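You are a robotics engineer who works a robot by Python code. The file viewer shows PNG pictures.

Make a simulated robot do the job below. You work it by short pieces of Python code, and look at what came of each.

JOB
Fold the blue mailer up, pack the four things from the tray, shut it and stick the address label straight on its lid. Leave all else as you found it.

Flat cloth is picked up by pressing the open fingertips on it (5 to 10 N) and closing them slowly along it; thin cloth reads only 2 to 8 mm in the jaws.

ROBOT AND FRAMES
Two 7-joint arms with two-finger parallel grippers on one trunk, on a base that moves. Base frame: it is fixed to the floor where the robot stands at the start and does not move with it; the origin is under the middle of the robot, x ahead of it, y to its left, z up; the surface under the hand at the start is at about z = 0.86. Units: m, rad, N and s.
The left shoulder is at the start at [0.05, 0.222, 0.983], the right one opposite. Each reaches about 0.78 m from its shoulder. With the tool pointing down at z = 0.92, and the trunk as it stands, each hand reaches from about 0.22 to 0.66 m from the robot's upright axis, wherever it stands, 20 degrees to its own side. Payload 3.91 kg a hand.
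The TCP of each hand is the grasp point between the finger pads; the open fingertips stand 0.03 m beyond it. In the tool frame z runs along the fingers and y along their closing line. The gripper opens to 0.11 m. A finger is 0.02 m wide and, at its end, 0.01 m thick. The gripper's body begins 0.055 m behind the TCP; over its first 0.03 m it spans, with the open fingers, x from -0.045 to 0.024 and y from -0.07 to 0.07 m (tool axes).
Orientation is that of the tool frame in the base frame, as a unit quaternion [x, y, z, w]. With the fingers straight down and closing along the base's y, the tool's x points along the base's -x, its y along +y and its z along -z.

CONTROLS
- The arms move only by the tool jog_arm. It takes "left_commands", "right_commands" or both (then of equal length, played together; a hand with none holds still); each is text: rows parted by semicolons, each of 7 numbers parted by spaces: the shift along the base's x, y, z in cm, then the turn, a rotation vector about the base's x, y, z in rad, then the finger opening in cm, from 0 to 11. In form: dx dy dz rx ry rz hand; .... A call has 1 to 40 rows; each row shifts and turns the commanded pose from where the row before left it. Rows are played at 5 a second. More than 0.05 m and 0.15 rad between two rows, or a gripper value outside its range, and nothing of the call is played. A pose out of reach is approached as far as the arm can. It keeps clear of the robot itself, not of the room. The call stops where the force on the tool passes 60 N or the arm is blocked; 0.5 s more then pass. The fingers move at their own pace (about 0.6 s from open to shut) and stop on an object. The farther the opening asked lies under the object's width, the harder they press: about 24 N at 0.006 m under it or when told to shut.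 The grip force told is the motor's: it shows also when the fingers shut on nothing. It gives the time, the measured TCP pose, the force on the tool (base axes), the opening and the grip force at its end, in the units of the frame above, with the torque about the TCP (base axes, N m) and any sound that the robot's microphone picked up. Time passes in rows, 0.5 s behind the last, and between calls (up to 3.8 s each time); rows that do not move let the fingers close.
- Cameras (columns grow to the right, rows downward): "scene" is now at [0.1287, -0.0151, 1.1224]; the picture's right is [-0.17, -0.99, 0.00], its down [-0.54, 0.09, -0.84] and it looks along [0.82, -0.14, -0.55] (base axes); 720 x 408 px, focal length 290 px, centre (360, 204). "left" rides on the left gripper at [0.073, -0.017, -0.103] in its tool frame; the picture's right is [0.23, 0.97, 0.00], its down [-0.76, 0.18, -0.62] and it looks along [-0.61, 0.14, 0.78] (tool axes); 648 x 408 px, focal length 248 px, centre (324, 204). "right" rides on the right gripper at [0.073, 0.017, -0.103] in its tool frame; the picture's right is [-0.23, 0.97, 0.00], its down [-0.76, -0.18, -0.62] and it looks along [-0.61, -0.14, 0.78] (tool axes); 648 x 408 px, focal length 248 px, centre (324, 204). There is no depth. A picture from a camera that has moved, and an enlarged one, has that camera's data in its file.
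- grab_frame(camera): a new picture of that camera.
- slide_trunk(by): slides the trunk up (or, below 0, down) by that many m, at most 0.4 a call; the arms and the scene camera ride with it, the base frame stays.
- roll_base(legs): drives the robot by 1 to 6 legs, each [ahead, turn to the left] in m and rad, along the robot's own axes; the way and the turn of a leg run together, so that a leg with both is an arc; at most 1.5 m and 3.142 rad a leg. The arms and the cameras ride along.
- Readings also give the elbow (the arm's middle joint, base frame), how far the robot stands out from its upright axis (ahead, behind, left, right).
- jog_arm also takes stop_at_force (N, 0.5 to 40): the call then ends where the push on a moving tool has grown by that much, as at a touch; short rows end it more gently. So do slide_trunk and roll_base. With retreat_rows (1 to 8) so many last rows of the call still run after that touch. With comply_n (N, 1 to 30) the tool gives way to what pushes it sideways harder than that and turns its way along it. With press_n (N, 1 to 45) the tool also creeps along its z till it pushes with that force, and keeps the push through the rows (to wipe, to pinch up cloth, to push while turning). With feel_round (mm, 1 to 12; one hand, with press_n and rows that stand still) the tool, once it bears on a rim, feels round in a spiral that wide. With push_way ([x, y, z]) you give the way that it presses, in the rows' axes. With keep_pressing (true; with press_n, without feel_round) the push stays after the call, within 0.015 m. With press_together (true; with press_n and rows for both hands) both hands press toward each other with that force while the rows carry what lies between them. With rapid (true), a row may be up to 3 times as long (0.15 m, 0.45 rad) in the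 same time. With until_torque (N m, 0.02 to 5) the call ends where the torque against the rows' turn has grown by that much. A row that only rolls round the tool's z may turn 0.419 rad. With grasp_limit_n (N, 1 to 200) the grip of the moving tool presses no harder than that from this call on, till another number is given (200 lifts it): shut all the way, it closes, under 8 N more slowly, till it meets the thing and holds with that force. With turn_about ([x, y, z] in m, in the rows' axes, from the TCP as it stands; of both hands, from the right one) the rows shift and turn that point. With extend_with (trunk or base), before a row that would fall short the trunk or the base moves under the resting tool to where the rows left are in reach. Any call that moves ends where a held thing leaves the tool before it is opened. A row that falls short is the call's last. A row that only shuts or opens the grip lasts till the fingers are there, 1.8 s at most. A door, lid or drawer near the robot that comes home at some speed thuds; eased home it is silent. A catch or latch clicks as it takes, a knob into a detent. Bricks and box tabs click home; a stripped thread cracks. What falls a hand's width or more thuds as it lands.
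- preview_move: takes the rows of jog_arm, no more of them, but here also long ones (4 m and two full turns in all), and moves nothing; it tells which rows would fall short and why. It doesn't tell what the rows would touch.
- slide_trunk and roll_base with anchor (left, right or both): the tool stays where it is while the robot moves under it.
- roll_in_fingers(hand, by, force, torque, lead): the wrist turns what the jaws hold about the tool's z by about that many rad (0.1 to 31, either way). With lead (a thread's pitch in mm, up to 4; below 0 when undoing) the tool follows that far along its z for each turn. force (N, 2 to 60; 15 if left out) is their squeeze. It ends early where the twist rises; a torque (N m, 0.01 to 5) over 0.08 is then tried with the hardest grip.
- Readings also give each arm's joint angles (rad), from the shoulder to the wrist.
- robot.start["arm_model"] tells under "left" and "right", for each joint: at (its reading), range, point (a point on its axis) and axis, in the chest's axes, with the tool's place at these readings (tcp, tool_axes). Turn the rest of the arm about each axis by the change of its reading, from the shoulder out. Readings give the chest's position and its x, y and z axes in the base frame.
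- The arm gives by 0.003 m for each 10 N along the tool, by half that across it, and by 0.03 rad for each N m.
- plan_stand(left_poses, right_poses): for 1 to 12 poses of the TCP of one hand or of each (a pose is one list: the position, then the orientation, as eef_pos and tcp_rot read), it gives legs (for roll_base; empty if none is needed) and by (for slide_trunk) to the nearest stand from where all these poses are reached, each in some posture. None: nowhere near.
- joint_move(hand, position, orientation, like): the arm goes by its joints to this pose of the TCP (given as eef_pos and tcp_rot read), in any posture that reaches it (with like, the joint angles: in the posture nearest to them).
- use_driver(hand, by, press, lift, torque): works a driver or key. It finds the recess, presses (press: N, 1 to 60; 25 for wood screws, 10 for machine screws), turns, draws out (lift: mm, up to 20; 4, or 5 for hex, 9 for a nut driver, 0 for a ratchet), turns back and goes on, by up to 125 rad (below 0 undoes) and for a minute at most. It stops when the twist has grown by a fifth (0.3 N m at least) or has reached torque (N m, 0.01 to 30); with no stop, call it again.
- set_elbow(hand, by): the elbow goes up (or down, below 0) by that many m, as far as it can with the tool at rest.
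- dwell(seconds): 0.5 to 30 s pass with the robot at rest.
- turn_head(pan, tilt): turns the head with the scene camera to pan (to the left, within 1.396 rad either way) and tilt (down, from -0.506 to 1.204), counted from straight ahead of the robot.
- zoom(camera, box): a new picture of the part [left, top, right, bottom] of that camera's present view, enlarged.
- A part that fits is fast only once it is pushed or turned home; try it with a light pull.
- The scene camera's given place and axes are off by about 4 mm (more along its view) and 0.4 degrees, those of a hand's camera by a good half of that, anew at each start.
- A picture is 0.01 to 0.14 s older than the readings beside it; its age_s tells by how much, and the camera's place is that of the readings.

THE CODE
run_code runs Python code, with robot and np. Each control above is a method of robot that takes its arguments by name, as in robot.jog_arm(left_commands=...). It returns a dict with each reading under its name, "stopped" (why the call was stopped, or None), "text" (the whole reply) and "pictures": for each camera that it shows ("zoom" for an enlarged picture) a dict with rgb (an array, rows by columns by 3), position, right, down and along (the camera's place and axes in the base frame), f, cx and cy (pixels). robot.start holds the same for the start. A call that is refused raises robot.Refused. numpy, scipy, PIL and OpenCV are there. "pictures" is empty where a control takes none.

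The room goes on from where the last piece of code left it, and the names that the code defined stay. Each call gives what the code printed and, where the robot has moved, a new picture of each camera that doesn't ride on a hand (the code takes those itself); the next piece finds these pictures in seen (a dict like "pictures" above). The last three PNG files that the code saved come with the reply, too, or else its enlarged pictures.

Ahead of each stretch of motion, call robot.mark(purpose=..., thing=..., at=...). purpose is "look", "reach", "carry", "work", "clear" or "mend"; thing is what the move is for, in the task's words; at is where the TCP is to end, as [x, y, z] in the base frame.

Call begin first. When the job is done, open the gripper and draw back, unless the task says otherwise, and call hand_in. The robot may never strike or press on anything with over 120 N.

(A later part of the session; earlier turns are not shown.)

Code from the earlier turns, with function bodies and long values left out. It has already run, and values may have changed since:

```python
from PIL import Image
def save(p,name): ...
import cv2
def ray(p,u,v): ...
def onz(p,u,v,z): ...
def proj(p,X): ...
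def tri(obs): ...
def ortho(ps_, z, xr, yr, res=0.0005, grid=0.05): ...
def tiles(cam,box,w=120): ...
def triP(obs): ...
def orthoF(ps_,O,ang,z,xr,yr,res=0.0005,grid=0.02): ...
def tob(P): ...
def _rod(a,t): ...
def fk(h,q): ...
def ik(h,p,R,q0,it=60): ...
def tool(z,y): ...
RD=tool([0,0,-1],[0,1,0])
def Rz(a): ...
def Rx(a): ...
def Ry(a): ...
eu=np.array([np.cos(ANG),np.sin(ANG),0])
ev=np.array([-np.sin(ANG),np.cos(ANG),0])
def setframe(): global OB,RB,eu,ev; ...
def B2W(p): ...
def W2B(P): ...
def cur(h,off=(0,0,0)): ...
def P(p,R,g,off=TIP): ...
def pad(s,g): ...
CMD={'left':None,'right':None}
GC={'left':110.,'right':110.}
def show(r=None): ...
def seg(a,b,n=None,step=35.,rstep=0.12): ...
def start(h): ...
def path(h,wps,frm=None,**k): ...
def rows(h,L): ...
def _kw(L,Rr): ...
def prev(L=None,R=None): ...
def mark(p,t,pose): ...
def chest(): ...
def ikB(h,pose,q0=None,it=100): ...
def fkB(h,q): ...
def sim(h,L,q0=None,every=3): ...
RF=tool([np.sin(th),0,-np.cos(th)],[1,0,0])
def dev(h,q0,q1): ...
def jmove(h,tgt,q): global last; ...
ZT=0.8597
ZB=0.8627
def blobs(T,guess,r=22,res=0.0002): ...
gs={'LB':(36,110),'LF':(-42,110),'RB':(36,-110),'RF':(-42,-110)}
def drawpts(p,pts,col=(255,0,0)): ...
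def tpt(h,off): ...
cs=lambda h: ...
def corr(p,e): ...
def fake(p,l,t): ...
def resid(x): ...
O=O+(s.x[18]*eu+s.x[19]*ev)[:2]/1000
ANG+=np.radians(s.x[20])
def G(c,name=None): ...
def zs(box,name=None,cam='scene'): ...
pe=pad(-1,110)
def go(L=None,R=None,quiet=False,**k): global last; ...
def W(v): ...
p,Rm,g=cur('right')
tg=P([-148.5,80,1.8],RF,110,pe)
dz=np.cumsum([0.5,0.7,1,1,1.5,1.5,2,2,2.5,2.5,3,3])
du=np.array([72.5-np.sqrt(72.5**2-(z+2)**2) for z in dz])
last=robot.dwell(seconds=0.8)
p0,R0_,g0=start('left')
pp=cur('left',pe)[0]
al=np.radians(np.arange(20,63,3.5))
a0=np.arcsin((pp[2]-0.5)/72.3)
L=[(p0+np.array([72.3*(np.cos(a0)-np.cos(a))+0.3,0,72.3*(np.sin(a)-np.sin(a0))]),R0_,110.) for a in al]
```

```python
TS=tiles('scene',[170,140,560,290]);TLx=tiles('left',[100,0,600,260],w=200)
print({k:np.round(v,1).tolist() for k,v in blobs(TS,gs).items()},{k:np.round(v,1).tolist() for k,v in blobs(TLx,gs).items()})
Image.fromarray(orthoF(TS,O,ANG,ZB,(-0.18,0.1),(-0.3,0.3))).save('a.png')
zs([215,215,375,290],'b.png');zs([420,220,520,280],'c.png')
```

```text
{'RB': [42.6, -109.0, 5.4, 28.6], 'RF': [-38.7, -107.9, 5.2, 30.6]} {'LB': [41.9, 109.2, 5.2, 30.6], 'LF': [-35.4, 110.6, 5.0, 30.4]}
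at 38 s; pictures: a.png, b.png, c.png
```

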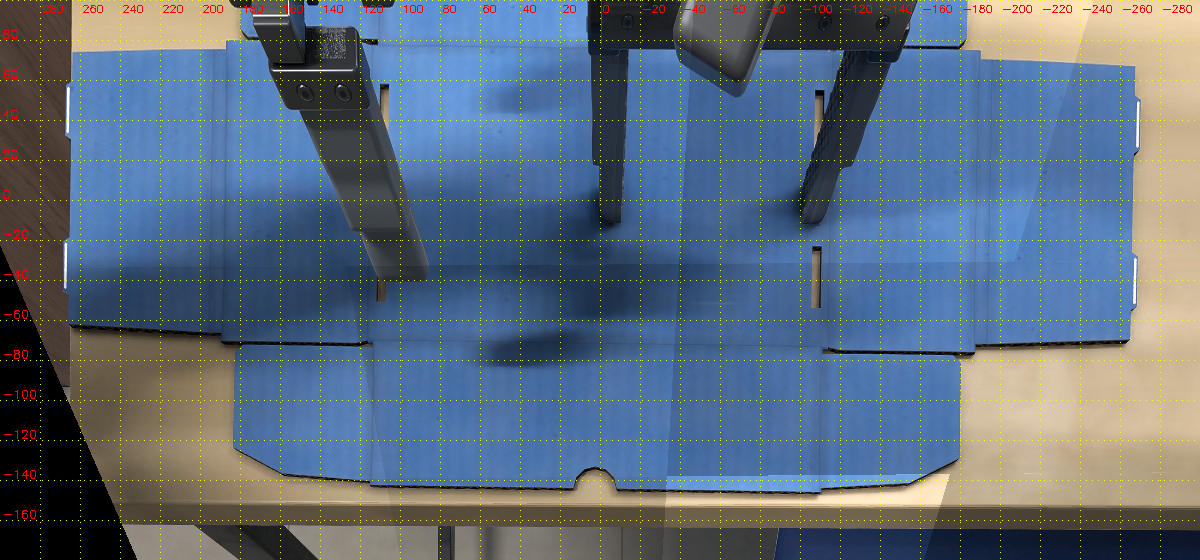

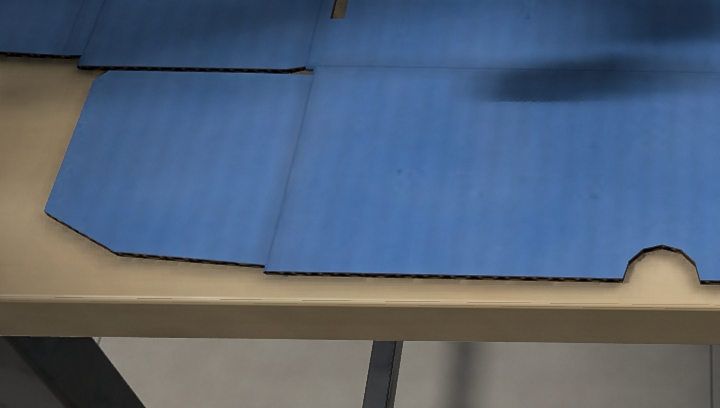

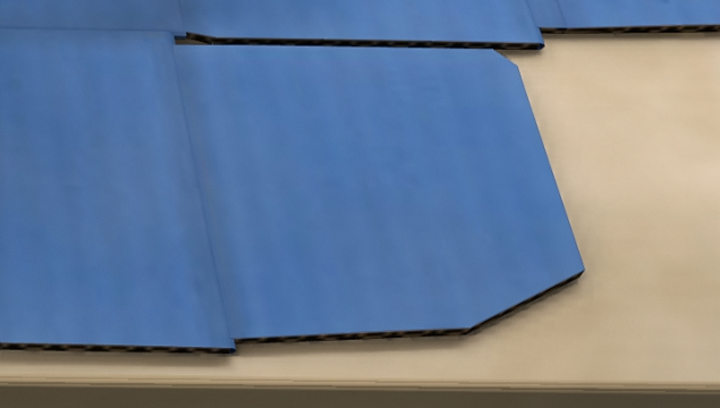

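```python
from matplotlib.path import Path as MP
```

```text
Traceback (most recent call last):
  File "code30", line 2, in <module>
    from matplotlib.path import Path as MP
ModuleNotFoundError: No module named 'matplotlib'
at 38 s; pictures: none, as the robot has not moved
```

```python
def mir(pl,s): return [(u,s*v) for u,v in pl]
def rect(u0,u1,v0,v1): return [(u0,v0),(u0,v1),(u1,v1),(u1,v0)]
# name:(parent, hinge point, axis, polygon); positive angle = folding up
PAN={'base':(None,None,None,rect(-74,74,-114.5,114.5)),
'F':('base',(-74,0),(0,1,0),rect(-146.3,-74,-112,112)),
'B':('base',(74,0),(0,-1,0),rect(74,147,-112,112)),
'lid':('B',(147,0),(0,-1,0),rect(147,291.5,-103.5,103.5)),
'tuck':('lid',(291.5,0),(0,-1,0),[(291.5,100),(343,100),(354,94),(359,82),(359,-82),(354,-94),(343,-100),(291.5,-100)])}
for n,s in(('L',1),('R',-1)):
    ax=(s,0,0)
    PAN['eF'+n]=('F',(0,s*112),ax,mir([(-77,112),(-77,178),(-80,181),(-128,181),(-141,157),(-144,112)],s))
    PAN['eB'+n]=('B',(0,s*112),ax,mir([(77,112),(77,178),(80,181),(129,181),(142,157),(145,112)],s))
    PAN['o'+n]=('base',(0,s*114.5),ax,mir(rect(-75.5,75.5,114.5,188),s))
    PAN['s'+n]=('o'+n,(0,s*188),ax,mir(rect(-72,72,188,194.5),s))
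    PAN['i'+n]=('s'+n,(0,s*194.5),ax,mir([(-71.5,194.5),(-68.5,265.5),(-53,265.5),(-51,268.5),(-27,268.5),(-25,265.5),(25,265.5),(27,268.5),(51,268.5),(53,265.5),(68.5,265.5),(71.5,194.5)],s))
    PAN['f'+n]=('lid',(0,s*103.5),ax,mir([(149,103.5),(151,113),(157,124),(169,137),(188,153),(210,168),(263,168),(285,103.5)],s))
def ptf(n,A):
    par,hp,ax,_=PAN[n]
    if par is None:return np.eye(3),np.zeros(3)
    Rp,tp=ptf(par,A);R=_rod(np.array(ax,float),np.radians(A.get(n,0)));h=np.array([hp[0],hp[1],1.5])
    return Rp@R,Rp@(h-R@h)+tp
def ppt(n,A,u,v,z=1.5):
    R,t=ptf(n,A);return R@np.array([u,v,z])+t
PC={}
for n,(a,b,c,pl_) in PAN.items():
    pl_=np.array(pl_,np.float32);pts=[]
    for i in range(len(pl_)):
        a,b=pl_[i],pl_[(i+1)%len(pl_)];k=int(np.linalg.norm(b-a)/3)+1;pts+=[a+(b-a)*t/k for t in range(k)]
    for u in np.arange(pl_[:,0].min(),pl_[:,0].max(),5):
        for v in np.arange(pl_[:,1].min(),pl_[:,1].max(),5):
            if cv2.pointPolygonTest(pl_,(float(u),float(v)),False)>0:pts.append((u,v))
    PC[n]=np.c_[np.array(pts),np.full(len(pts),1.5)]
def hboxes(h,g):
    cy=-18 if h=='left' else 18;w=g/2
    return {'f+':[(-10,10,w,w+10,-5,30),(-10,10,w,w+17,-55,-5)],'f-':[(-10,10,-w-10,-w,-5,30),(-10,10,-w-17,-w,-55,-5)],
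     'body':[(-24,24,-70,70,-115,-55)],'xbox':[(-45,-24,-35,35,-120,-62)],'wrist':[(-40,40,-40,40,-150,-115),(-46,46,-46,46,-236,-150)],
     'cam':[(60,103,cy-20,cy+20,-135,-92),(30,70,cy-15,cy+15,-140,-120)]}
def sdf(X,b):
    lo=np.array(b[::2]);hi=np.array(b[1::2]);d=np.maximum(lo-X,X-hi)
    return np.linalg.norm(np.maximum(d,0),axis=1)+np.minimum(d.max(1),0)
def hpts(h,pose):
    out={}
    for k,bs in hboxes(h,pose[2]).items():
        X=np.vstack([np.array(np.meshgrid(*[np.linspace(b[2*i],b[2*i+1],4) for i in range(3)])).reshape(3,-1).T for b in bs]);out[k]=X@pose[1].T+pose[0]
    return out
TABLE=[-151,600,-900,265,-30,0]
def clr(h,pose,A,lim=12,table=None):
    out=[]
    for n in PAN:
        R,t=ptf(n,A);X=((PC[n]@R.T+t)-pose[0])@pose[1]
        for k,bs in hboxes(h,pose[2]).items():
            d=min(sdf(X,b).min() for b in bs)-1.5
            if d<lim:out.append('%s/%s %.0f'%(k,n,d))
    for k,X in hpts(h,pose).items():
        d=sdf(X,table or TABLE).min()
        if d<lim:out.append('%s/table %.0f'%(k,d))
    return out
def hh(pl_,pr_):
    d=[]
    for k,X in hpts('left',pl_).items():
        Y=(X-pr_[0])@pr_[1]
        for k2,bs in hboxes('right',pr_[2]).items(): d.append((round(min(sdf(Y,b).min() for b in bs)),k,k2))
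    return min(d)
def overlay(p,A,names=None,hands=False,scale=1):
    im=np.array(p['rgb']).astype(np.uint8).copy()
    if scale!=1: im=cv2.resize(im,None,fx=scale,fy=scale,interpolation=cv2.INTER_CUBIC)
    def ln(a,b,col):
        (ua,wa),(ub,wb)=proj(p,B2W(a)),proj(p,B2W(b))
        if wa>0.01 and wb>0.01 and max(np.abs(ua).max(),np.abs(ub).max())<2e4: cv2.line(im,tuple(int(x) for x in np.round((ua*scale-.5)*8)),tuple(int(x) for x in np.round((ub*scale-.5)*8)),col,1,cv2.LINE_AA,3)
    for n in (names if names is not None else PAN):
        X=[ppt(n,A,*q) for q in PAN[n][3]]
        for i in range(len(X)):ln(X[i],X[(i+1)%len(X)],(255,255,0))
    if hands:
        for h in('left','right'):
            po=cur(h)
            for bs in hboxes(h,po[2]).values():
                for b in bs:
                    C={(i,j,k):po[1]@np.array([b[i],b[2+j],b[4+k]])+po[0] for i in(0,1) for j in(0,1) for k in(0,1)}
                    for a in C:
                        for c in C:
                            if a<c and sum(abs(x-y) for x,y in zip(a,c))==1:ln(C[a],C[c],(255,60,60))
    return im
Image.fromarray(overlay(zs([140,0,560,290]),{},hands=True,scale=2)).save('a.png')
```

```text
at 38 s; pictures: a.png
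```

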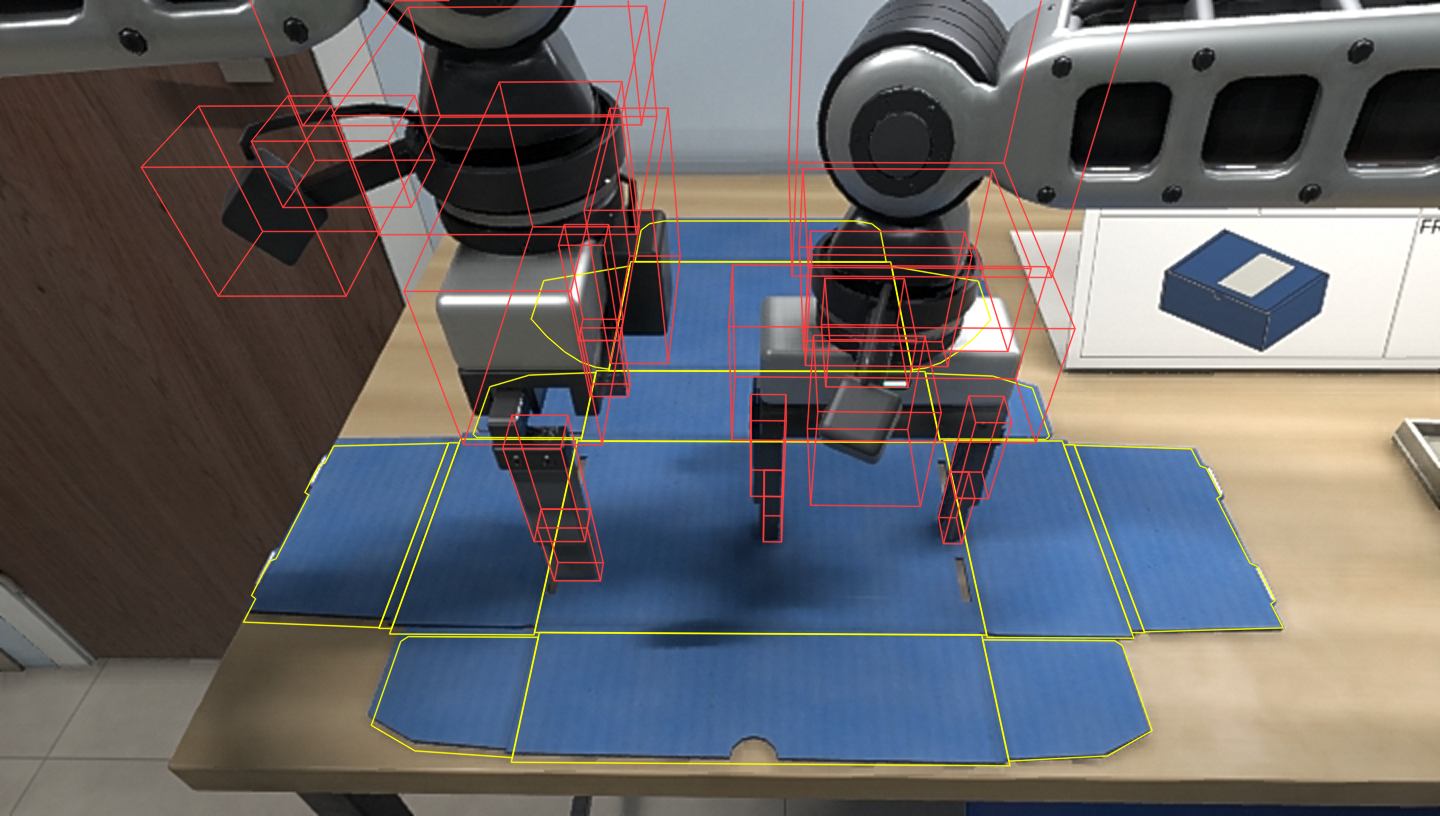

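```python
def hboxes(h,g):
    cy=-18 if h=='left' else 18;w=g/2
    return {'f+':[(-10,10,w,w+10,-5,30),(-11,11,w,w+16,-45,-5)],'f-':[(-10,10,-w-10,-w,-5,30),(-11,11,-w-16,-w,-45,-5)],
     'body':[(-23,23,-57,57,-106,-55),(-15,15,w,w+16,-72,-45),(-15,15,-w-16,-w,-72,-45)],'xbox':[(-45,-23,-35,35,-110,-60)],'wrist':[(-35,35,-35,35,-150,-106),(-42,42,-42,42,-232,-150)],
     'cam':[(60,93,cy-16,cy+16,-128,-94),(30,75,cy*0.5-14,cy*0.5+14,-142,-112)]}
def shiftframe(du,dv,da=0):
    global O,ANG
    Wc={h:(None if CMD[h] is None else (B2W(CMD[h][0]),RB@CMD[h][1],CMD[h][2])) for h in CMD}
    O=O+(du*eu+dv*ev)[:2]/1000;ANG+=np.radians(da);setframe()
    for h,w in Wc.items():
        if w is not None:CMD[h]=(W2B(w[0]),RB.T@w[1],w[2])
O_T,ANG_T=O.copy(),ANG   # table frame
shiftframe(-28,135);TABLE=[-123,600,-900,130,-30,0]
def backpose(phi,r,v,zdir,ydir,g,sgn):
    a=np.radians(phi);rad=np.array([np.cos(a),0,np.sin(a)]);nrm=np.array([-np.sin(a),0,np.cos(a)])
    R=tool(zdir,np.array(ydir)*(-sgn))
    return P(np.array([74,v,1.5])+rad*r-nrm*1.5,R,g,pad(sgn,g))
def dirv(yaw,el):
    a,b=np.radians(yaw),np.radians(el);return np.array([np.cos(a)*np.cos(b),np.sin(a)*np.cos(b),-np.sin(b)])
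for sgn in(1,-1):
    print('SGN',sgn)
    keys=[(-5,165,146,dirv(-50,25),[-0.5,0,0.85],90),(12,160,135,dirv(-55,20),[-0.5,0,0.85],90),(35,130,108,dirv(-72,15),[-0.65,0,0.75],90),(60,85,104,dirv(-85,20),[-0.9,0,0.45],90),(90,62,104,dirv(-90,28),[-1,0,0.05],90),(125,62,104,dirv(-90,30),[-1,0,0],90)]
    K=[backpose(*k,sgn) for k in keys]
    for k,po in zip(keys,K):print(k[0],np.round(po[0]),'x',np.round(po[1][:,0],2),clr('left',po,{'B':max(0,k[0])}))
    L=path('left',K);print(len(L));sim('left',L)
shiftframe(28,-135)
```

```text
SGN 1
-5 [213. 139.  33.] x [-0.8  -0.38 -0.47] ['f+/fL -1']
12 [204. 134.  80.] x [-0.81 -0.35 -0.47] ['f+/fL -6']
35 [146. 118. 115.] x [-0.75 -0.06 -0.65] ['f+/lid 3', 'f+/fL -6']
60 [ 75. 122. 102.] x [-0.43  0.28 -0.86] ['f+/B 2', 'f+/lid -1', 'f+/eBL 4', 'f+/fL -7']
90 [ 31. 130.  79.] x [-0.04  0.47 -0.88] ['f+/B -0', 'f+/lid 0', 'f+/eBL -0', 'f+/fL 0', 'body/fL 6', 'xbox/fL 5']
125 [ -5. 130.  68.] x [ 0.    0.5  -0.87] ['f+/B -2', 'f+/lid 6', 'f+/eBL -3', 'f+/fL 7', 'body/fL -3', 'xbox/fL -8']
34
0 [ 1.8   0.56 -1.64  1.82  1.76 -1.49 -0.24] err 0.0000 elbow [-110.  235.  280.]
3 [ 1.7   0.72 -1.6   1.74  1.8  -1.34 -0.22] err 0.0000 elbow [-133.  275.  253.]
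6 [ 1.6   0.84 -1.56  1.63  1.88 -1.18 -0.21] err 0.0000 elbow [-154.  301.  228.]
9 [ 1.48  0.91 -1.5   1.5   2.01 -1.02 -0.21] err 0.0000 elbow [-170.  315.  206.]
12 [ 1.36  0.93 -1.43  1.36  2.18 -0.87 -0.21] err 0.0000 elbow [-179.  320.  184.]
15 [ 1.24  0.92 -1.34  1.21  2.35 -0.74 -0.2 ] err 0.0000 elbow [-181.  317.  161.]
18 [ 1.22  0.93 -1.24  1.18  2.48 -0.8  -0.23] err 0.0000 elbow [-184.  319.  161.]
21 [ 1.18  0.97 -1.14  1.23  2.56 -1.02 -0.49] err 0.0000 elbow [-195.  327.  158.]
24 [ 1.14  1.01 -1.09  1.29  2.57 -1.18 -0.75] err 0.0000 elbow [-208.  335.  158.]
27 [ 1.1   1.08 -1.06  1.39  2.54 -1.29 -1.  ] err 0.0000 elbow [-226.  346.  159.]
30 [ 1.06  1.15 -1.04  1.49  2.46 -1.33 -1.28] err 0.0000 elbow [-244.  355.  162.]
33 [ 0.97  1.29 -1.04  1.7   2.44 -1.26 -1.42] err 0.0000 elbow [-283.  372.  175.]
SGN -1
-5 [213. 139.  33.] x [0.8  0.38 0.47] ['f-/fL -1']
12 [204. 134.  80.] x [0.81 0.35 0.47] ['f-/fL -6']
35 [146. 118. 115.] x [0.75 0.06 0.65] ['f-/lid 3', 'f-/fL -6']
60 [ 75. 122. 102.] x [ 0.43 -0.28  0.86] ['f-/B 2', 'f-/lid -1', 'f-/eBL 4', 'f-/fL -7']
90 [ 31. 130.  79.] x [ 0.04 -0.47  0.88] ['f-/B -0', 'f-/lid 0', 'f-/eBL -0', 'f-/fL 0', 'body/fL 6', 'cam/fL 8']
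125 [ -5. 130.  68.] x [ 0.   -0.5   0.87] ['f-/B -2', 'f-/lid 6', 'f-/eBL -3', 'f-/fL 7', 'body/fL -3']
32
0 [ 1.82  0.55 -1.66  1.88  1.67 -1.5  -0.35] err 0.0000 elbow [-110.  232.  286.]
3 [ 1.77  0.73 -1.69  1.94  1.43 -1.3  -0.68] err 0.0000 elbow [-136.  276.  267.]
6 [ 1.69  0.9  -1.7   1.93  1.28 -1.01 -1.06] err 0.0000 elbow [-169.  313.  243.]
9 [ 1.59  1.01 -1.71  1.79  1.37 -0.65 -1.6 ] err 0.0001 elbow [-194.  334.  222.]
12 [ 1.36  1.01 -1.52  1.48  2.01 -0.5  -2.65] err 0.0000 elbow [-196.  333.  185.]
14 [ 0.68  0.54 -0.15  1.22  1.4  -1.18 -3.  ] err 0.0415 elbow [-190.  243.   35.]
15 [ 0.69  0.56 -0.14  1.23  1.47 -1.2  -3.  ] err 0.0437 elbow [-190.  249.   39.]
16 [ 0.71  0.55 -0.11  1.25  1.51 -1.26 -3.  ] err 0.0375 elbow [-186.  247.   42.]
17 [ 0.63  0.46  0.09  1.3   1.41 -1.42 -3.  ] err 0.0868 elbow [-194.  226.   19.]
18 [ 0.57  0.49  0.09  1.35  1.49 -1.45 -3.  ] err 0.1150 elbow [-208.  233.   12.]
19 [ 0.57  0.49  0.1   1.42  1.54 -1.5  -3.  ] err 0.1084 elbow [-208.  233.   11.]
20 [ 0.58  0.69 -0.15  1.5   1.83 -1.35 -3.  ] err 0.1225 elbow [-224.  279.   39.]
21 [ 0.44  0.53  0.03  1.46  1.77 -1.55 -3.  ] err 0.1992 elbow [-240.  241.   -3.]
22 [ 0.41  0.44  0.1   1.49  1.77 -1.7  -3.  ] err 0.2289 elbow [-241.  219.  -17.]
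23 [ 0.5   0.2   0.35  1.56  1.54 -2.01 -3.  ] err 0.2179 elbow [-210.  159.  -24.]
24 [ 0.75  0.11  0.5   1.72  1.47 -2.01 -3.  ] err 0.1451 elbow [-151.  136.   18.]
25 [ 0.77  0.08  0.47  1.84  1.47 -2.01 -3.  ] err 0.1530 elbow [-146.  127.   21.]
26 [ 0.67  0.37  0.26  1.95  1.7  -2.01 -3.  ] err 0.1706 elbow [-180.  206.   18.]
27 [ 0.66  0.4   0.24  2.02  1.74 -2.01 -3.  ] err 0.1881 elbow [-183.  213.   19.]
28 [ 0.66  0.43  0.22  2.1   1.77 -2.01 -3.  ] err 0.2051 elbow [-185.  219.   22.]
29 [ 0.67  0.45  0.2   2.18  1.81 -2.01 -3.  ] err 0.2214 elbow [-185.  226.   26.]
30 [ 0.65  0.47  0.2   2.23  1.84 -2.01 -3.  ] err 0.2194 elbow [-191.  230.   24.]
31 [ 0.63  0.48  0.21  2.29  1.86 -2.01 -3.  ] err 0.2174 elbow [-196.  234.   22.]
at 38 s; pictures: none, as the robot has not moved
```

```python
shiftframe(-28,135)
K0=backpose(-6,165,146,dirv(-50,25),[-0.5,0,0.85],90,1)
pre=(K0[0]-K0[1][:,2]*55+np.array([0,0,-12]),K0[1],90.)
print(np.round(pre[0]),clr('left',pre,{},lim=25))
shiftframe(28,-135);pre=(pre[0]+[-28,135,0],pre[1],pre[2])
a=start('left');mid=seg(a,pre,2)[0];mid=(mid[0]+[0,20,35],mid[1],mid[2])
L=path('left',[mid,pre],step=30)
TABLE=[-151,600,-900,265,-30,0]
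print([clr('left',w,{},lim=15) for w in L])
# right hand drag, leaning back 45 degrees about the fingertips' near edge
ed=np.array([10,0,30.]);a=start('right');e0=a[0]+a[1]@ed
n=14;Rr=[]
for i in range(1,n+1):
    t=i/n;t=t*t*(3-2*t)
    Rr.append(P(e0+np.array([-29.5,134.4,0])*t,Rz(0.9*t)@Ry(-42*t)@RD,90,ed))
print(np.round(Rr[-1][1],2));sim('right',Rr,every=7)
okL=prev(L=L)
if okL:
    mark('reach','lid flap, to raise the back wall',pre);go(L=L)
    if prev(R=Rr):
        mark('work','slide the mailer to the table edge',Rr[-1])
        go(R=[a]*3+Rr,press_n=12,push_way=[0,0,-1],keep_pressing=True)
```

```text
[181. 178.  42.] ['f+/fL 17']
[[], [], [], [], [], [], [], [], [], [], [], [], [], [], [], [], [], []]
[[-0.74 -0.02  0.67]
 [-0.01  1.    0.01]
 [-0.67  0.   -0.74]]
0 [ 1.71  0.43 -1.77  1.72  1.67 -1.41  1.29] err 0.0000 elbow [-103. -322.  258.]
7 [ 1.79  0.18 -1.85  1.95  1.24 -1.37  1.84] err 0.0000 elbow [ -91. -250.  280.]
13 [ 1.8  -0.08 -1.92  1.94  0.99 -1.5   2.14] err 0.0000 elbow [ -94. -172.  281.]
preview(18): every row is in reach
left tip [170.  291.7  27.8] z [ 0.58 -0.7  -0.42] y [ 0.17  0.61 -0.78] g 90.0 F [-0.2  0.6 -0.1] gf 0.2 q [ 1.2   1.05 -1.35  1.25  2.52 -0.72 -0.27]
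right tip [ -2.8 -56.5   3.4] z [ 0.  0. -1.] y [0.01 1.   0.  ] g 89.3 F [-1.2 -4.6 27.2] gf 0.0 q [ 1.73  0.44 -1.76  1.71  1.7  -1.43  1.28]
stopped: None ['time: 41.9', "left joints allow a turn about the tool's z of: [2.967, -3.491]"]
preview(14): every row is in reach
left tip [172.9 293.8  28.5] z [ 0.58 -0.7  -0.42] y [ 0.17  0.61 -0.78] g 90.0 F [ 1.3  0.3 -0.5] gf 0.0 q [ 1.2   1.05 -1.35  1.25  2.52 -0.72 -0.27]
right tip [-35.9  77.6   9.1] z [ 0.67  0.01 -0.74] y [-0.01  1.    0.  ] g 89.3 F [ 1.6 -4.6 11.2] gf 0.0 q [ 1.79 -0.06 -1.88  1.96  1.   -1.54  2.12]
stopped: None ['time: 45.7', "right joints allow a turn about the tool's z of: [1.396, -3.665]"]
at 46 s; pictures: scene
```

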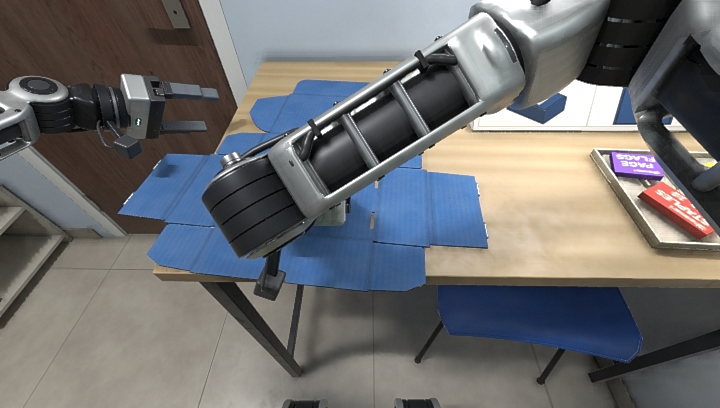

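```python
TS=tiles('scene',[100,60,520,300])
Image.fromarray(orthoF(TS,O,ANG,ZB,(-0.22,0.38),(-0.2,0.42))).save('a.png')
G('left','b.png');G('right','c.png')
```

```text
at 46 s; pictures: a.png, b.png, c.png
```

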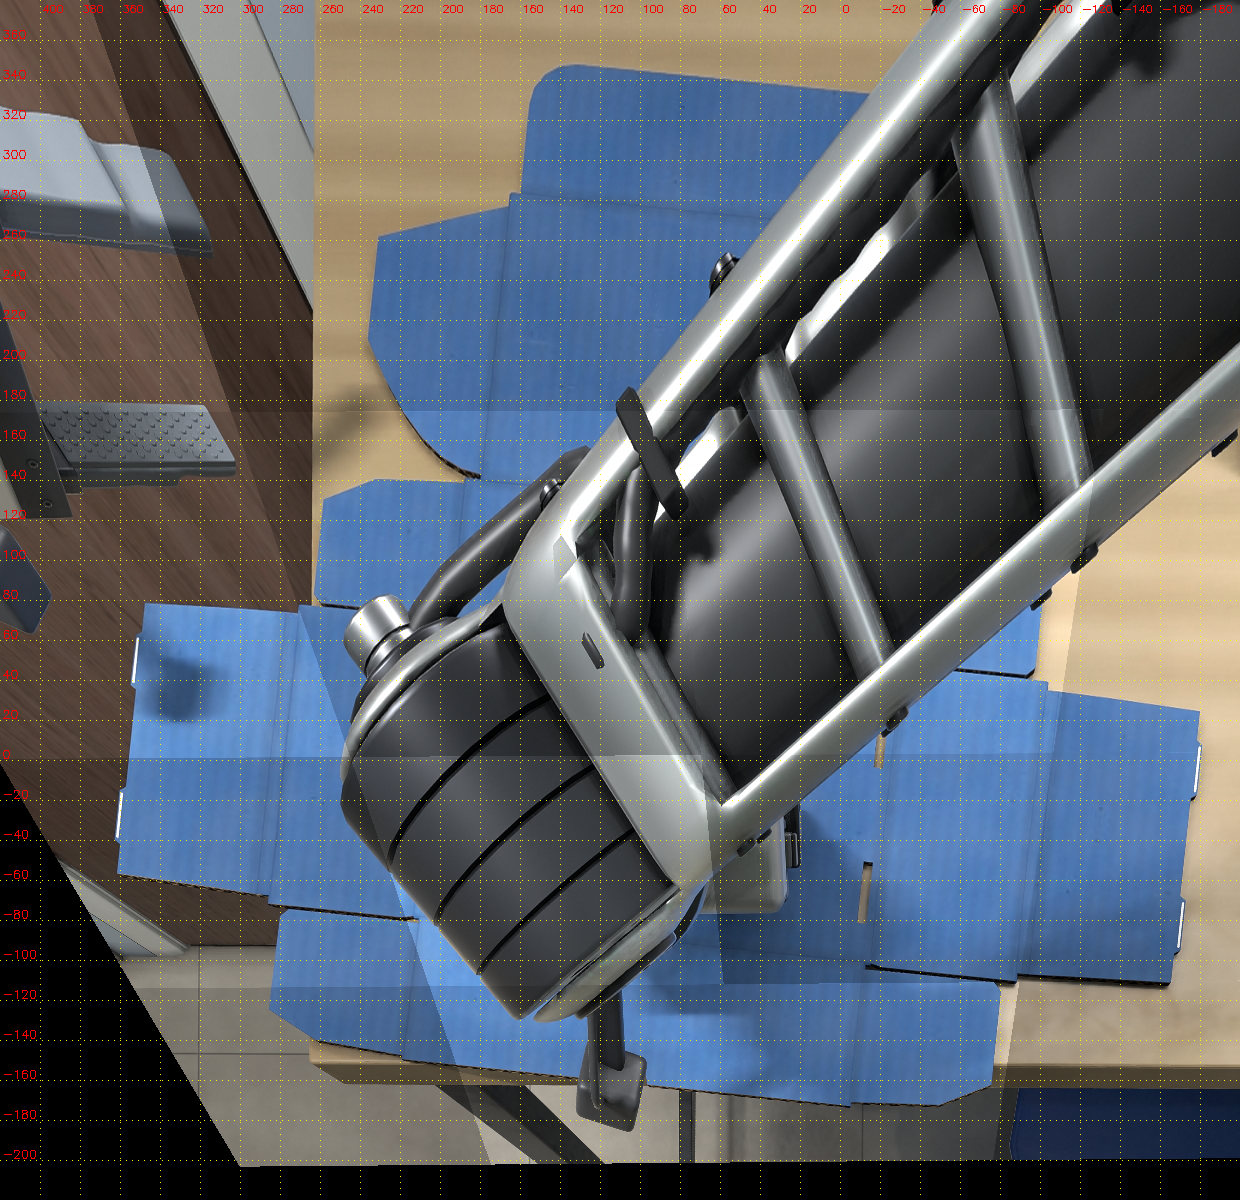

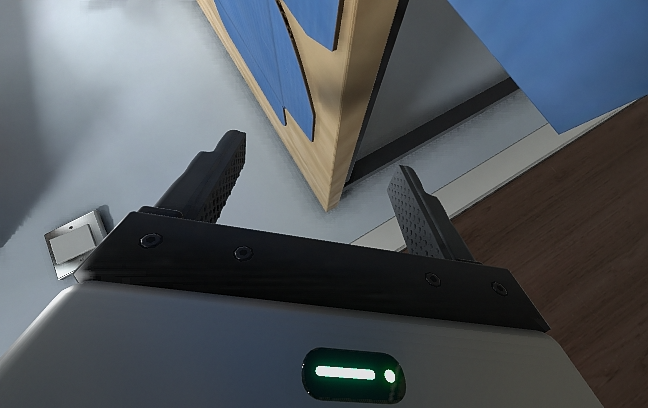

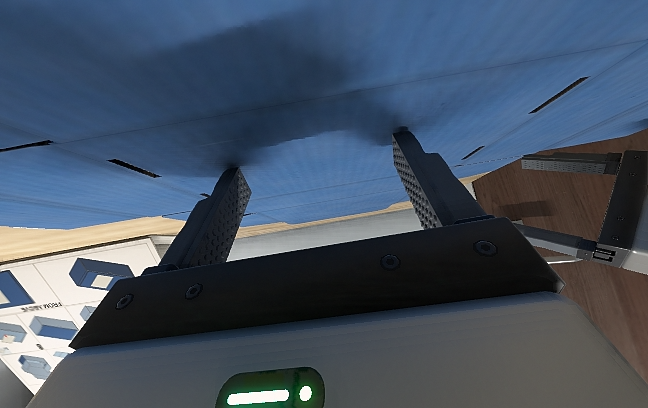

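```python
def fit2d(model,obs):
    A=np.array(model,float);B=np.array(obs,float);a,b=A.mean(0),B.mean(0);H=(A-a).T@(B-b)
    an=np.arctan2(H[0,1]-H[1,0],H[0,0]+H[1,1]);R=Rz(np.degrees(an))[:2,:2];t=b-R@a
    print('fit',np.round(t,1),round(np.degrees(an),2),np.round(np.linalg.norm(A@R.T+t-B,axis=1),1));return t[0],t[1],np.degrees(an)
px=lambda c,r:(380-r*0.5,420-c*0.5)
f=fit2d([(263,168),(210,168),(68.5,265.5),(-68.5,265.5),(68.5,-265.5),(-68.5,-265.5),(-146.3,-112),(-128,181)],[px(379,237),px(368,339),px(146,603),px(118,872),px(1199,712),px(1171,982),px(850,1104),px(269,1010)])
shiftframe(*f)
def tabclr(X):
    Wp=(X/1000)@RB.T+OB;e1=np.array([np.cos(ANG_T),np.sin(ANG_T),0]);e2=np.array([-e1[1],e1[0],0]);d=(Wp-np.r_[O_T,ZT])*1000
    return sdf(np.c_[d@e1,d@e2,d[:,2]],[-151,600,-900,265,-30,0]).min()
def clr(h,pose,A,lim=12):
    out=[]
    for n in PAN:
        R,t=ptf(n,A);X=((PC[n]@R.T+t)-pose[0])@pose[1]
        for k,bs in hboxes(h,pose[2]).items():
            d=min(sdf(X,b).min() for b in bs)-1.5
            if d<lim:out.append('%s/%s %.0f'%(k,n,d))
    for k,X in hpts(h,pose).items():
        d=tabclr(X)
        if d<lim:out.append('%s/table %.0f'%(k,d))
    return out
show()
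RP=tool(dirv(-62,0),[0,0,-1])
pin=P([35,228,1.5],RP,40)
a=start('left');w1=seg(a,pin,2)[0];w1=P([125,285,6],w1[1],60);w2=P([70,255,1.5],RP,45)
L=path('left',[w1,w2,pin],step=28)
for w in L:print(np.round(w[0]),clr('left',w,{}))
sim('left',L);prev(L=L)
```

```text
fit [-16.1  91. ] -5.94 [1.4 0.5 1.4 1.4 0.9 0.9 1.3 1.3]
left tip [167.  221.3  28.5] z [ 0.65 -0.63 -0.42] y [ 0.11  0.62 -0.78] g 90.0 F [ 1.2  0.4 -0.5] gf 0.0 q [ 1.2   1.05 -1.35  1.25  2.52 -0.72 -0.27]
right tip [-18.3 -15.3   9.1] z [ 0.67  0.08 -0.74] y [-0.11  0.99  0.  ] g 89.3 F [ 2.  -4.4 11.2] gf 0.0 q [ 1.79 -0.06 -1.88  1.96  1.   -1.54  2.12]
stopped: None ['time: 45.7', "right joints allow a turn about the tool's z of: [1.396, -3.665]"]
[136. 256.  34.] []
[127. 273.  27.] []
[118. 291.  20.] []
[108. 309.  13.] []
[ 91. 300.   9.] []
[ 73. 291.   5.] []
[ 56. 281.   2.] []
[ 38. 268.   2.] []
[ 21. 254.   2.] []
0 [ 1.16  1.05 -1.3   1.17  2.61 -0.84 -0.33] err 0.0000 elbow [-266.  358.  158.]
3 [ 1.06  0.95 -1.23  0.75  2.83 -1.27 -0.45] err 0.0001 elbow [-250.  344.  135.]
6 [ 0.73  0.96 -0.86  0.87  2.86 -1.42 -0.3 ] err 0.0000 elbow [-286.  343.   93.]
8 [ 0.48  1.07 -0.68  1.19  2.86 -1.27 -0.3 ] err 0.0000 elbow [-335.  356.   90.]
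preview(9): every row is in reach
at 46 s; pictures: scene
```

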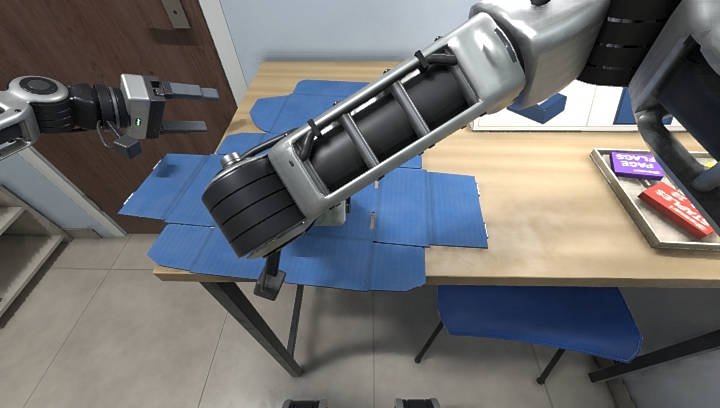

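```python
mark('mend','set the mailer at the table edge',pin)
a=start('right');up=(a[0]+[0,0,9],a[1],90.)
Lc=L+[(pin[0],pin[1],20.),(pin[0],pin[1],0.),(pin[0],pin[1],0.)]
go(L=Lc,R=[a]*(len(Lc)-2)+[up,up])
# target frame in the present blank frame
Ot=O_T+(-0.030*np.array([np.cos(ANG_T),np.sin(ANG_T)])+0.135*np.array([-np.sin(ANG_T),np.cos(ANG_T)]))
d=W2B(np.r_[Ot,ZT]);da=np.degrees(ANG_T-ANG);print(d,da)
if last['left_gripper_width']>0.0008:
    a=start('left');tg=(Rz(da)@a[0]+d+[0,0,0.5],Rz(da)@a[1],0.)
    Lm=seg(a,tg,5)
    if prev(L=Lm):
        mark('mend','set the mailer at the table edge',tg)
        go(L=Lm);shiftframe(d[0],d[1],da)
        go(R=[start('right')]*6,press_n=28,push_way=[0,0,-1],keep_pressing=True)
```

```text
left tip [3.680e+01 2.291e+02 2.000e-01] z [ 0.47 -0.88  0.01] y [ 0.01 -0.01 -1.  ] g 2.6 F [-0.3 -1.   2.2] gf 24.3 q [ 0.36  0.96 -0.4   1.18  2.66 -1.32 -0.19]
right tip [-18.3 -14.6  14.2] z [ 0.66  0.08 -0.74] y [-0.11  0.99 -0.  ] g 89.3 F [-0.1  0.5  0.4] gf 0.1 q [ 1.79 -0.06 -1.87  1.96  1.01 -1.55  2.11]
stopped: None ['time: 48.9', "left joints allow a turn about the tool's z of: [3.142, -3.316]", "right joints allow a turn about the tool's z of: [1.396, -4.014]"]
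[-18.35124782  42.35882084   0.        ] 5.943040401713951
preview(5): every row is in reach
left tip [ -7.8 273.2   1.9] z [ 0.56 -0.83  0.  ] y [ 0.  0. -1.] g 2.6 F [ 0.7 -0.5  0. ] gf 24.2 q [ 0.04  1.   -0.06  1.28  2.64 -1.32 -0.18]
right tip [-18.  -14.6  14.1] z [ 0.66  0.08 -0.74] y [-0.11  0.99 -0.  ] g 89.3 F [ 0.1 -0.3  0.1] gf 0.0 q [ 1.79 -0.06 -1.87  1.95  1.01 -1.54  2.11]
stopped: None ['time: 50.9', "left joints allow a turn about the tool's z of: [3.142, -3.316]"]
left tip [ 35.  229.3   2. ] z [ 0.47 -0.88  0.  ] y [ 0. -0. -1.] g 2.6 F [ 3.2  1.1 -0.5] gf 23.8 q [ 0.04  1.   -0.06  1.27  2.64 -1.32 -0.18]
right tip [ -5.3 -56.4   9.6] z [ 0.69  0.01 -0.73] y [-0.01  1.   -0.  ] g 89.2 F [-2.2 -5.5 29.6] gf 0.1 q [ 1.78 -0.07 -1.89  1.96  0.97 -1.56  2.13]
stopped: None ['time: 52.3', "right joints allow a turn about the tool's z of: [1.396, -3.316]"]
at 52 s; pictures: scene
```

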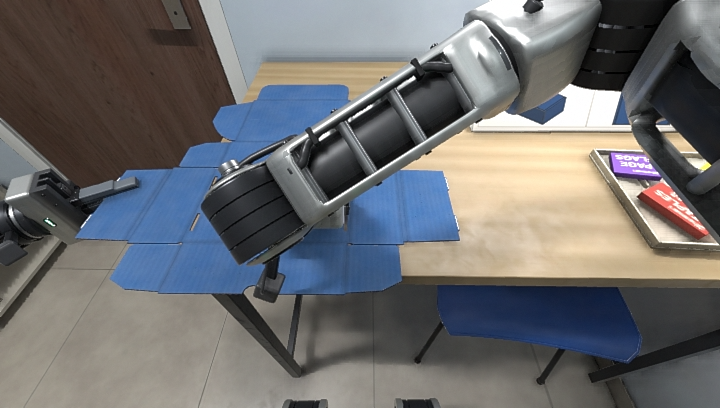

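```python
TS=tiles('scene',[60,70,480,300])
Image.fromarray(orthoF(TS,O,ANG,ZB,(-0.18,0.38),(-0.3,0.3))).save('a.png')
a=start('left')
o1=(a[0]+[0,0,0],a[1],24.)
w1=P([95,232,1.5],RP,40)
w2=P([170,215,12],tool(dirv(-55,12),[0.3,0.15,-0.95]),70)
keys=[(-6,165,148,dirv(-50,20),[-0.4,0,0.9],80),(12,160,135,dirv(-55,15),[-0.45,0,0.9],80),(35,130,108,dirv(-72,12),[-0.62,0,0.78],80),(60,85,106,dirv(-85,15),[-0.88,0,0.48],80),(90,62,106,dirv(-90,24),[-1,0,0.0],80),(110,62,106,dirv(-90,25),[-1,0,-0.1],75),(125,62,106,dirv(-88,26),[-1,0,-0.2],70),(135,63,106,dirv(-86,27),[-1,0,-0.2],70)]
K=[backpose(*k,1) for k in keys]
La=path('left',[(o1,{'n':2}),w1,w2,K[0]],step=28)
for w in La:print(np.round(w[0]),clr('left',w,{}))
for k,po in zip(keys,K):print(k[0],np.round(po[0]),clr('left',po,{'B':max(0,k[0])}),'| R',[x for x in clr('right',cur('right'),{'B':max(0,k[0])},lim=25) if 'base' not in x and 'table' not in x and 'oR' not in x],hh(po,cur('right')))
Lb=path('left',K[1:],frm=K[0],step=16,rstep=0.09);print(len(La),len(Lb))
prev(L=La+path('left',K[1:],frm=K[0],step=40))
```

```text
[ 21. 254.   2.] ['f+/iL 4', 'f-/iL 5']
[ 21. 254.   2.] ['f+/iL 10', 'f-/iL 11']
[ 41. 256.   2.] []
[ 61. 257.   2.] []
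[ 81. 258.   2.] []
[ 99. 254.   6.] []
[117. 249.  10.] []
[135. 244.  14.] ['cam/iL 10']
[153. 239.  18.] ['cam/iL 6']
[169. 217.  21.] ['cam/iL 11']
[185. 195.  23.] []
[201. 172.  25.] []
[216. 150.  28.] ['f+/fL 6']
-6 [216. 150.  28.] ['f+/fL 6'] | R [] (181, 'cam', 'f+')
12 [206. 141.  76.] ['f+/fL -6'] | R [] (189, 'cam', 'f+')
35 [150. 122. 111.] ['f+/lid 2', 'f+/fL -6'] | R [] (188, 'f-', 'f+')
60 [ 80. 127. 100.] ['f+/B 1', 'f+/lid 0', 'f+/eBL 3', 'f+/fL -6'] | R [] (120, 'f-', 'f+')
90 [ 36. 133.  76.] ['f+/B 0', 'f+/lid 0', 'f+/eBL 0', 'f+/fL 0', 'xbox/fL 3'] | R [] (101, 'f-', 'f+')
110 [ 17. 135.  70.] ['f+/B -2', 'f+/lid 3', 'f+/eBL -1', 'f+/fL 4', 'body/fL 12', 'xbox/fL 0'] | R [] (101, 'f-', 'f+')
125 [  4. 135.  60.] ['f+/B -3', 'f+/lid 4', 'f+/eBL -2', 'cam/iL 11', 'f+/fL 5', 'body/fL 8', 'xbox/fL -0'] | R [] (101, 'f-', 'f+')
135 [ -6. 134.  54.] ['f+/B -3', 'f+/lid 5', 'f+/eBL -3', 'cam/iL 7', 'f+/fL 6', 'body/fL 3', 'xbox/fL -2'] | R ['body/lid 22', 'xbox/lid -0', 'wrist/lid 9', 'xbox/tuck 15', 'wrist/tuck 0', 'body/fR 22', 'xbox/fR 10', 'wrist/fR 14'] (99, 'f-', 'f+')
13 26
preview(32): every row is in reach
at 52 s; pictures: scene, a.png
```

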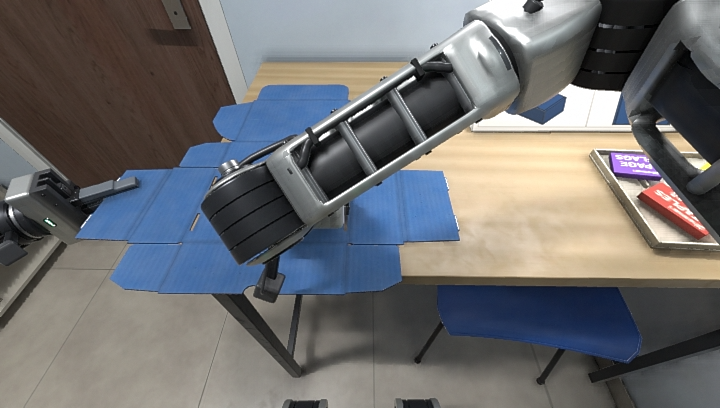

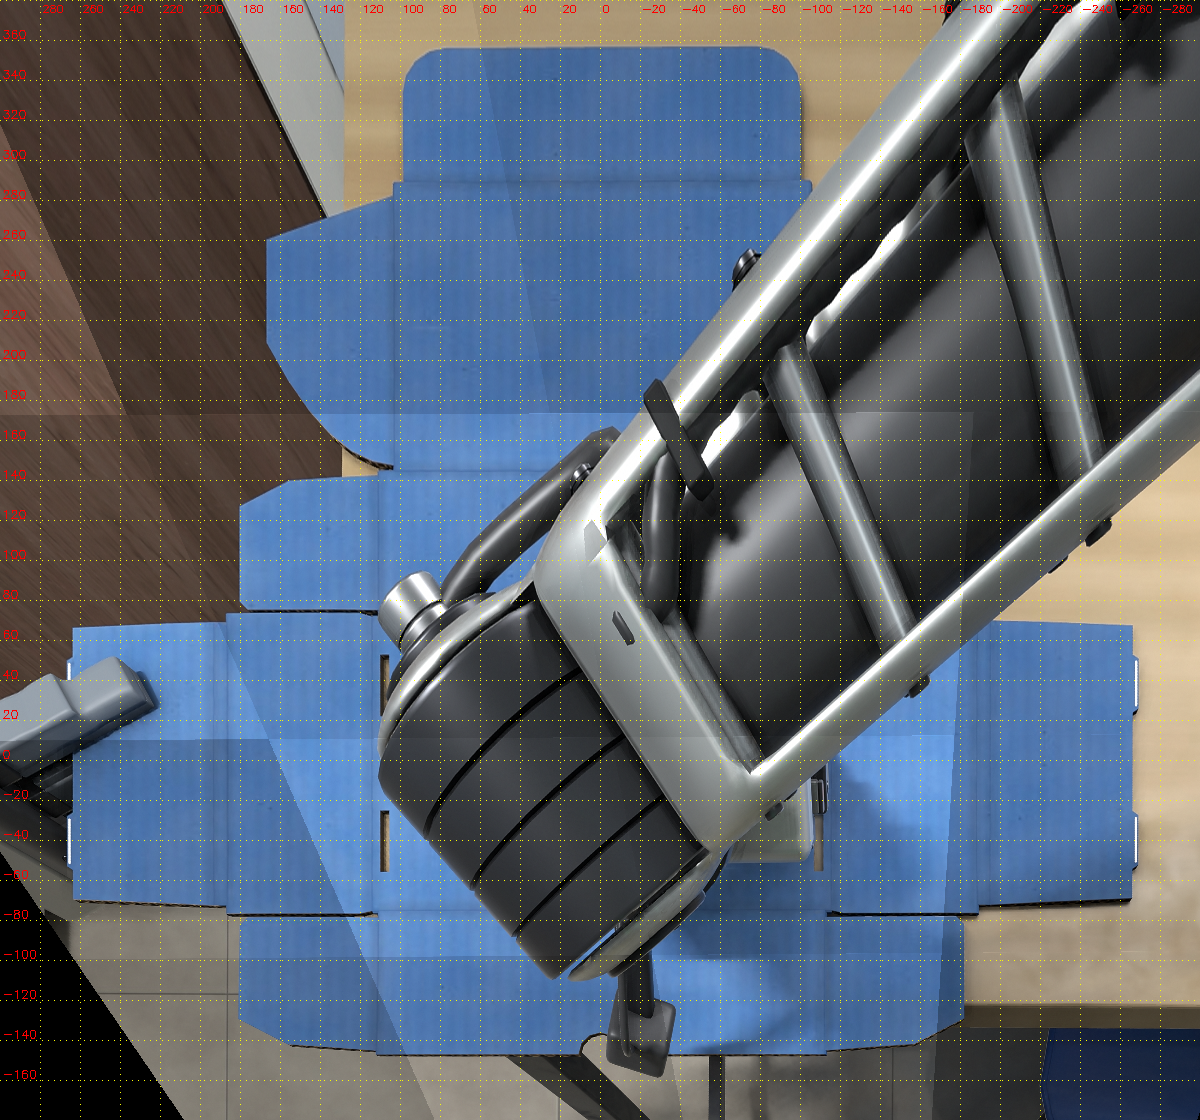

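```python
shiftframe(-1.7,-0.8)
a=start('left');o1=(a[0],a[1],26.)
w1=P([100,238,1.5],RP,40);w2=P([178,222,14],tool(dirv(-55,12),[0.3,0.15,-0.95]),70)
La=path('left',[(o1,{'n':2}),w1,w2,K[0]],step=28)
mark('reach','lid flap, to raise the back wall',K[0]);go(L=La,quiet=True)
Lb=path('left',K[1:5],step=14,rstep=0.08)
mark('work','fold up the back wall',K[4]);go(L=Lb+[Lb[-1]]*3)
G('left','a.png');G('right','b.png')
```

```text
left tip [ 35.9 107.4  64. ] z [-0.   -0.92 -0.4 ] y [ 1.   -0.01  0.01] g 81.0 F [2.5 1.9 1.2] gf 1.4 q [ 0.57  0.84 -0.21  1.49  2.05 -1.66 -1.23]
right tip [ -3.6 -55.6   9.6] z [ 0.69  0.   -0.73] y [-0.01  1.   -0.  ] g 89.2 F [-1.2 -5.1 29. ] gf 0.0 q [ 1.78 -0.08 -1.89  1.95  0.97 -1.56  2.13]
stopped: None ['time: 61.9', "left joints allow a turn about the tool's z of: [1.745, -4.538]"]
at 62 s; pictures: scene, a.png, b.png
```

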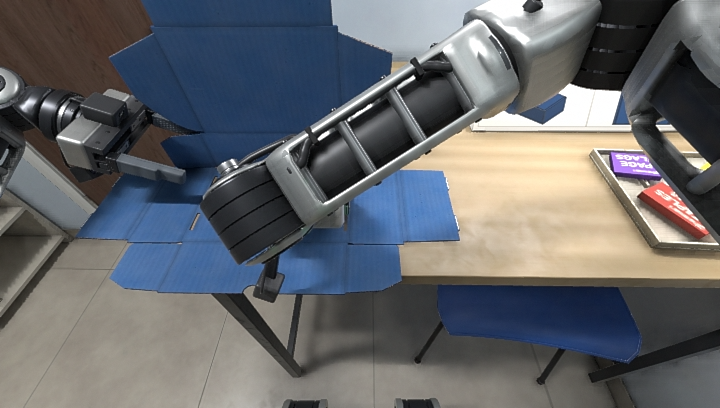

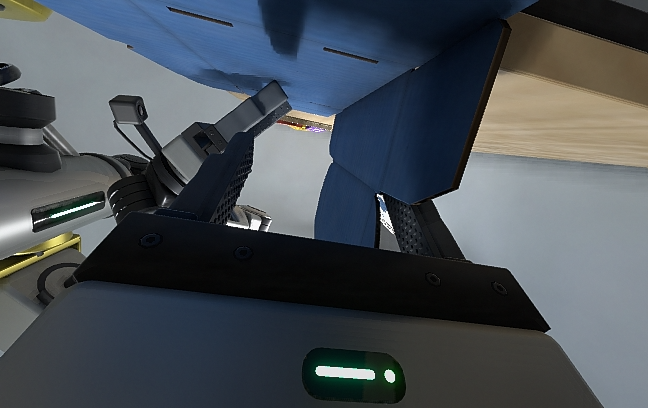

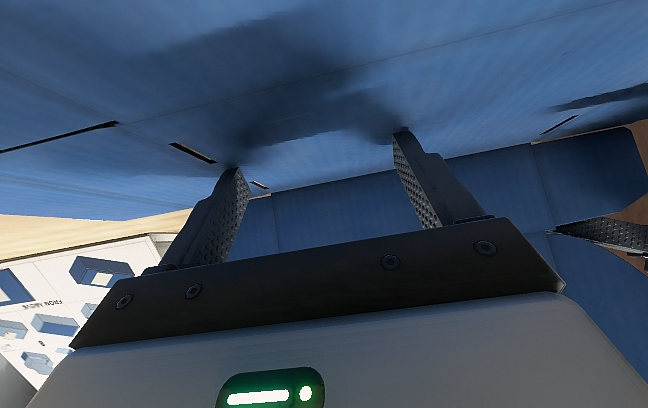

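```python
Lb=path('left',K[5:7],step=8,rstep=0.08)
mark('work','fold up the back wall',K[6]);go(L=Lb+[Lb[-1]]*3)
pa=G('scene');pb=G('left');pc=G('right')
A={'B':125}
Image.fromarray(overlay(pa,A)).save('a.png')
bk=backpose(72,66,108,dirv(-88,22),[-0.97,0,0.2],80,1)
Lb=path('left',[K[5],K[4],bk],step=12,rstep=0.08)
go(L=Lb+[Lb[-1]]*3)
G('left','b.png');G('right','c.png')
```

```text
left tip [  5.7 109.   47. ] z [ 0.03 -0.9  -0.43] y [ 0.98 -0.05  0.18] g 70.3 F [ 2.2 -1.6  1.4] gf 1.6 q [ 0.38  0.89 -0.1   1.65  2.04 -1.6  -1.39]
right tip [ -3.6 -55.5   9.6] z [ 0.69  0.   -0.73] y [-0.01  1.   -0.  ] g 89.2 F [-1.6 -3.7 28. ] gf 0.0 q [ 1.78 -0.08 -1.89  1.96  0.97 -1.56  2.13]
stopped: None ['time: 63.6', "left joints allow a turn about the tool's z of: [1.745, -4.712]"]
left tip [ 57.5 106.6  68.7] z [ 0.03 -0.93 -0.37] y [ 0.98  0.1  -0.16] g 79.9 F [ 0.1 -0.2  0. ] gf 1.2 q [ 0.64  0.83 -0.27  1.41  2.07 -1.62 -1.05]
right tip [ -3.7 -55.4   9.6] z [ 0.69  0.   -0.73] y [-0.01  1.   -0.  ] g 89.2 F [-1.5 -3.5 27.9] gf 0.1 q [ 1.78 -0.07 -1.88  1.96  0.97 -1.56  2.13]
stopped: None ['time: 65.7', "left joints allow a turn about the tool's z of: [1.92, -4.363]"]
at 66 s; pictures: scene, a.png, b.png, c.png
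```

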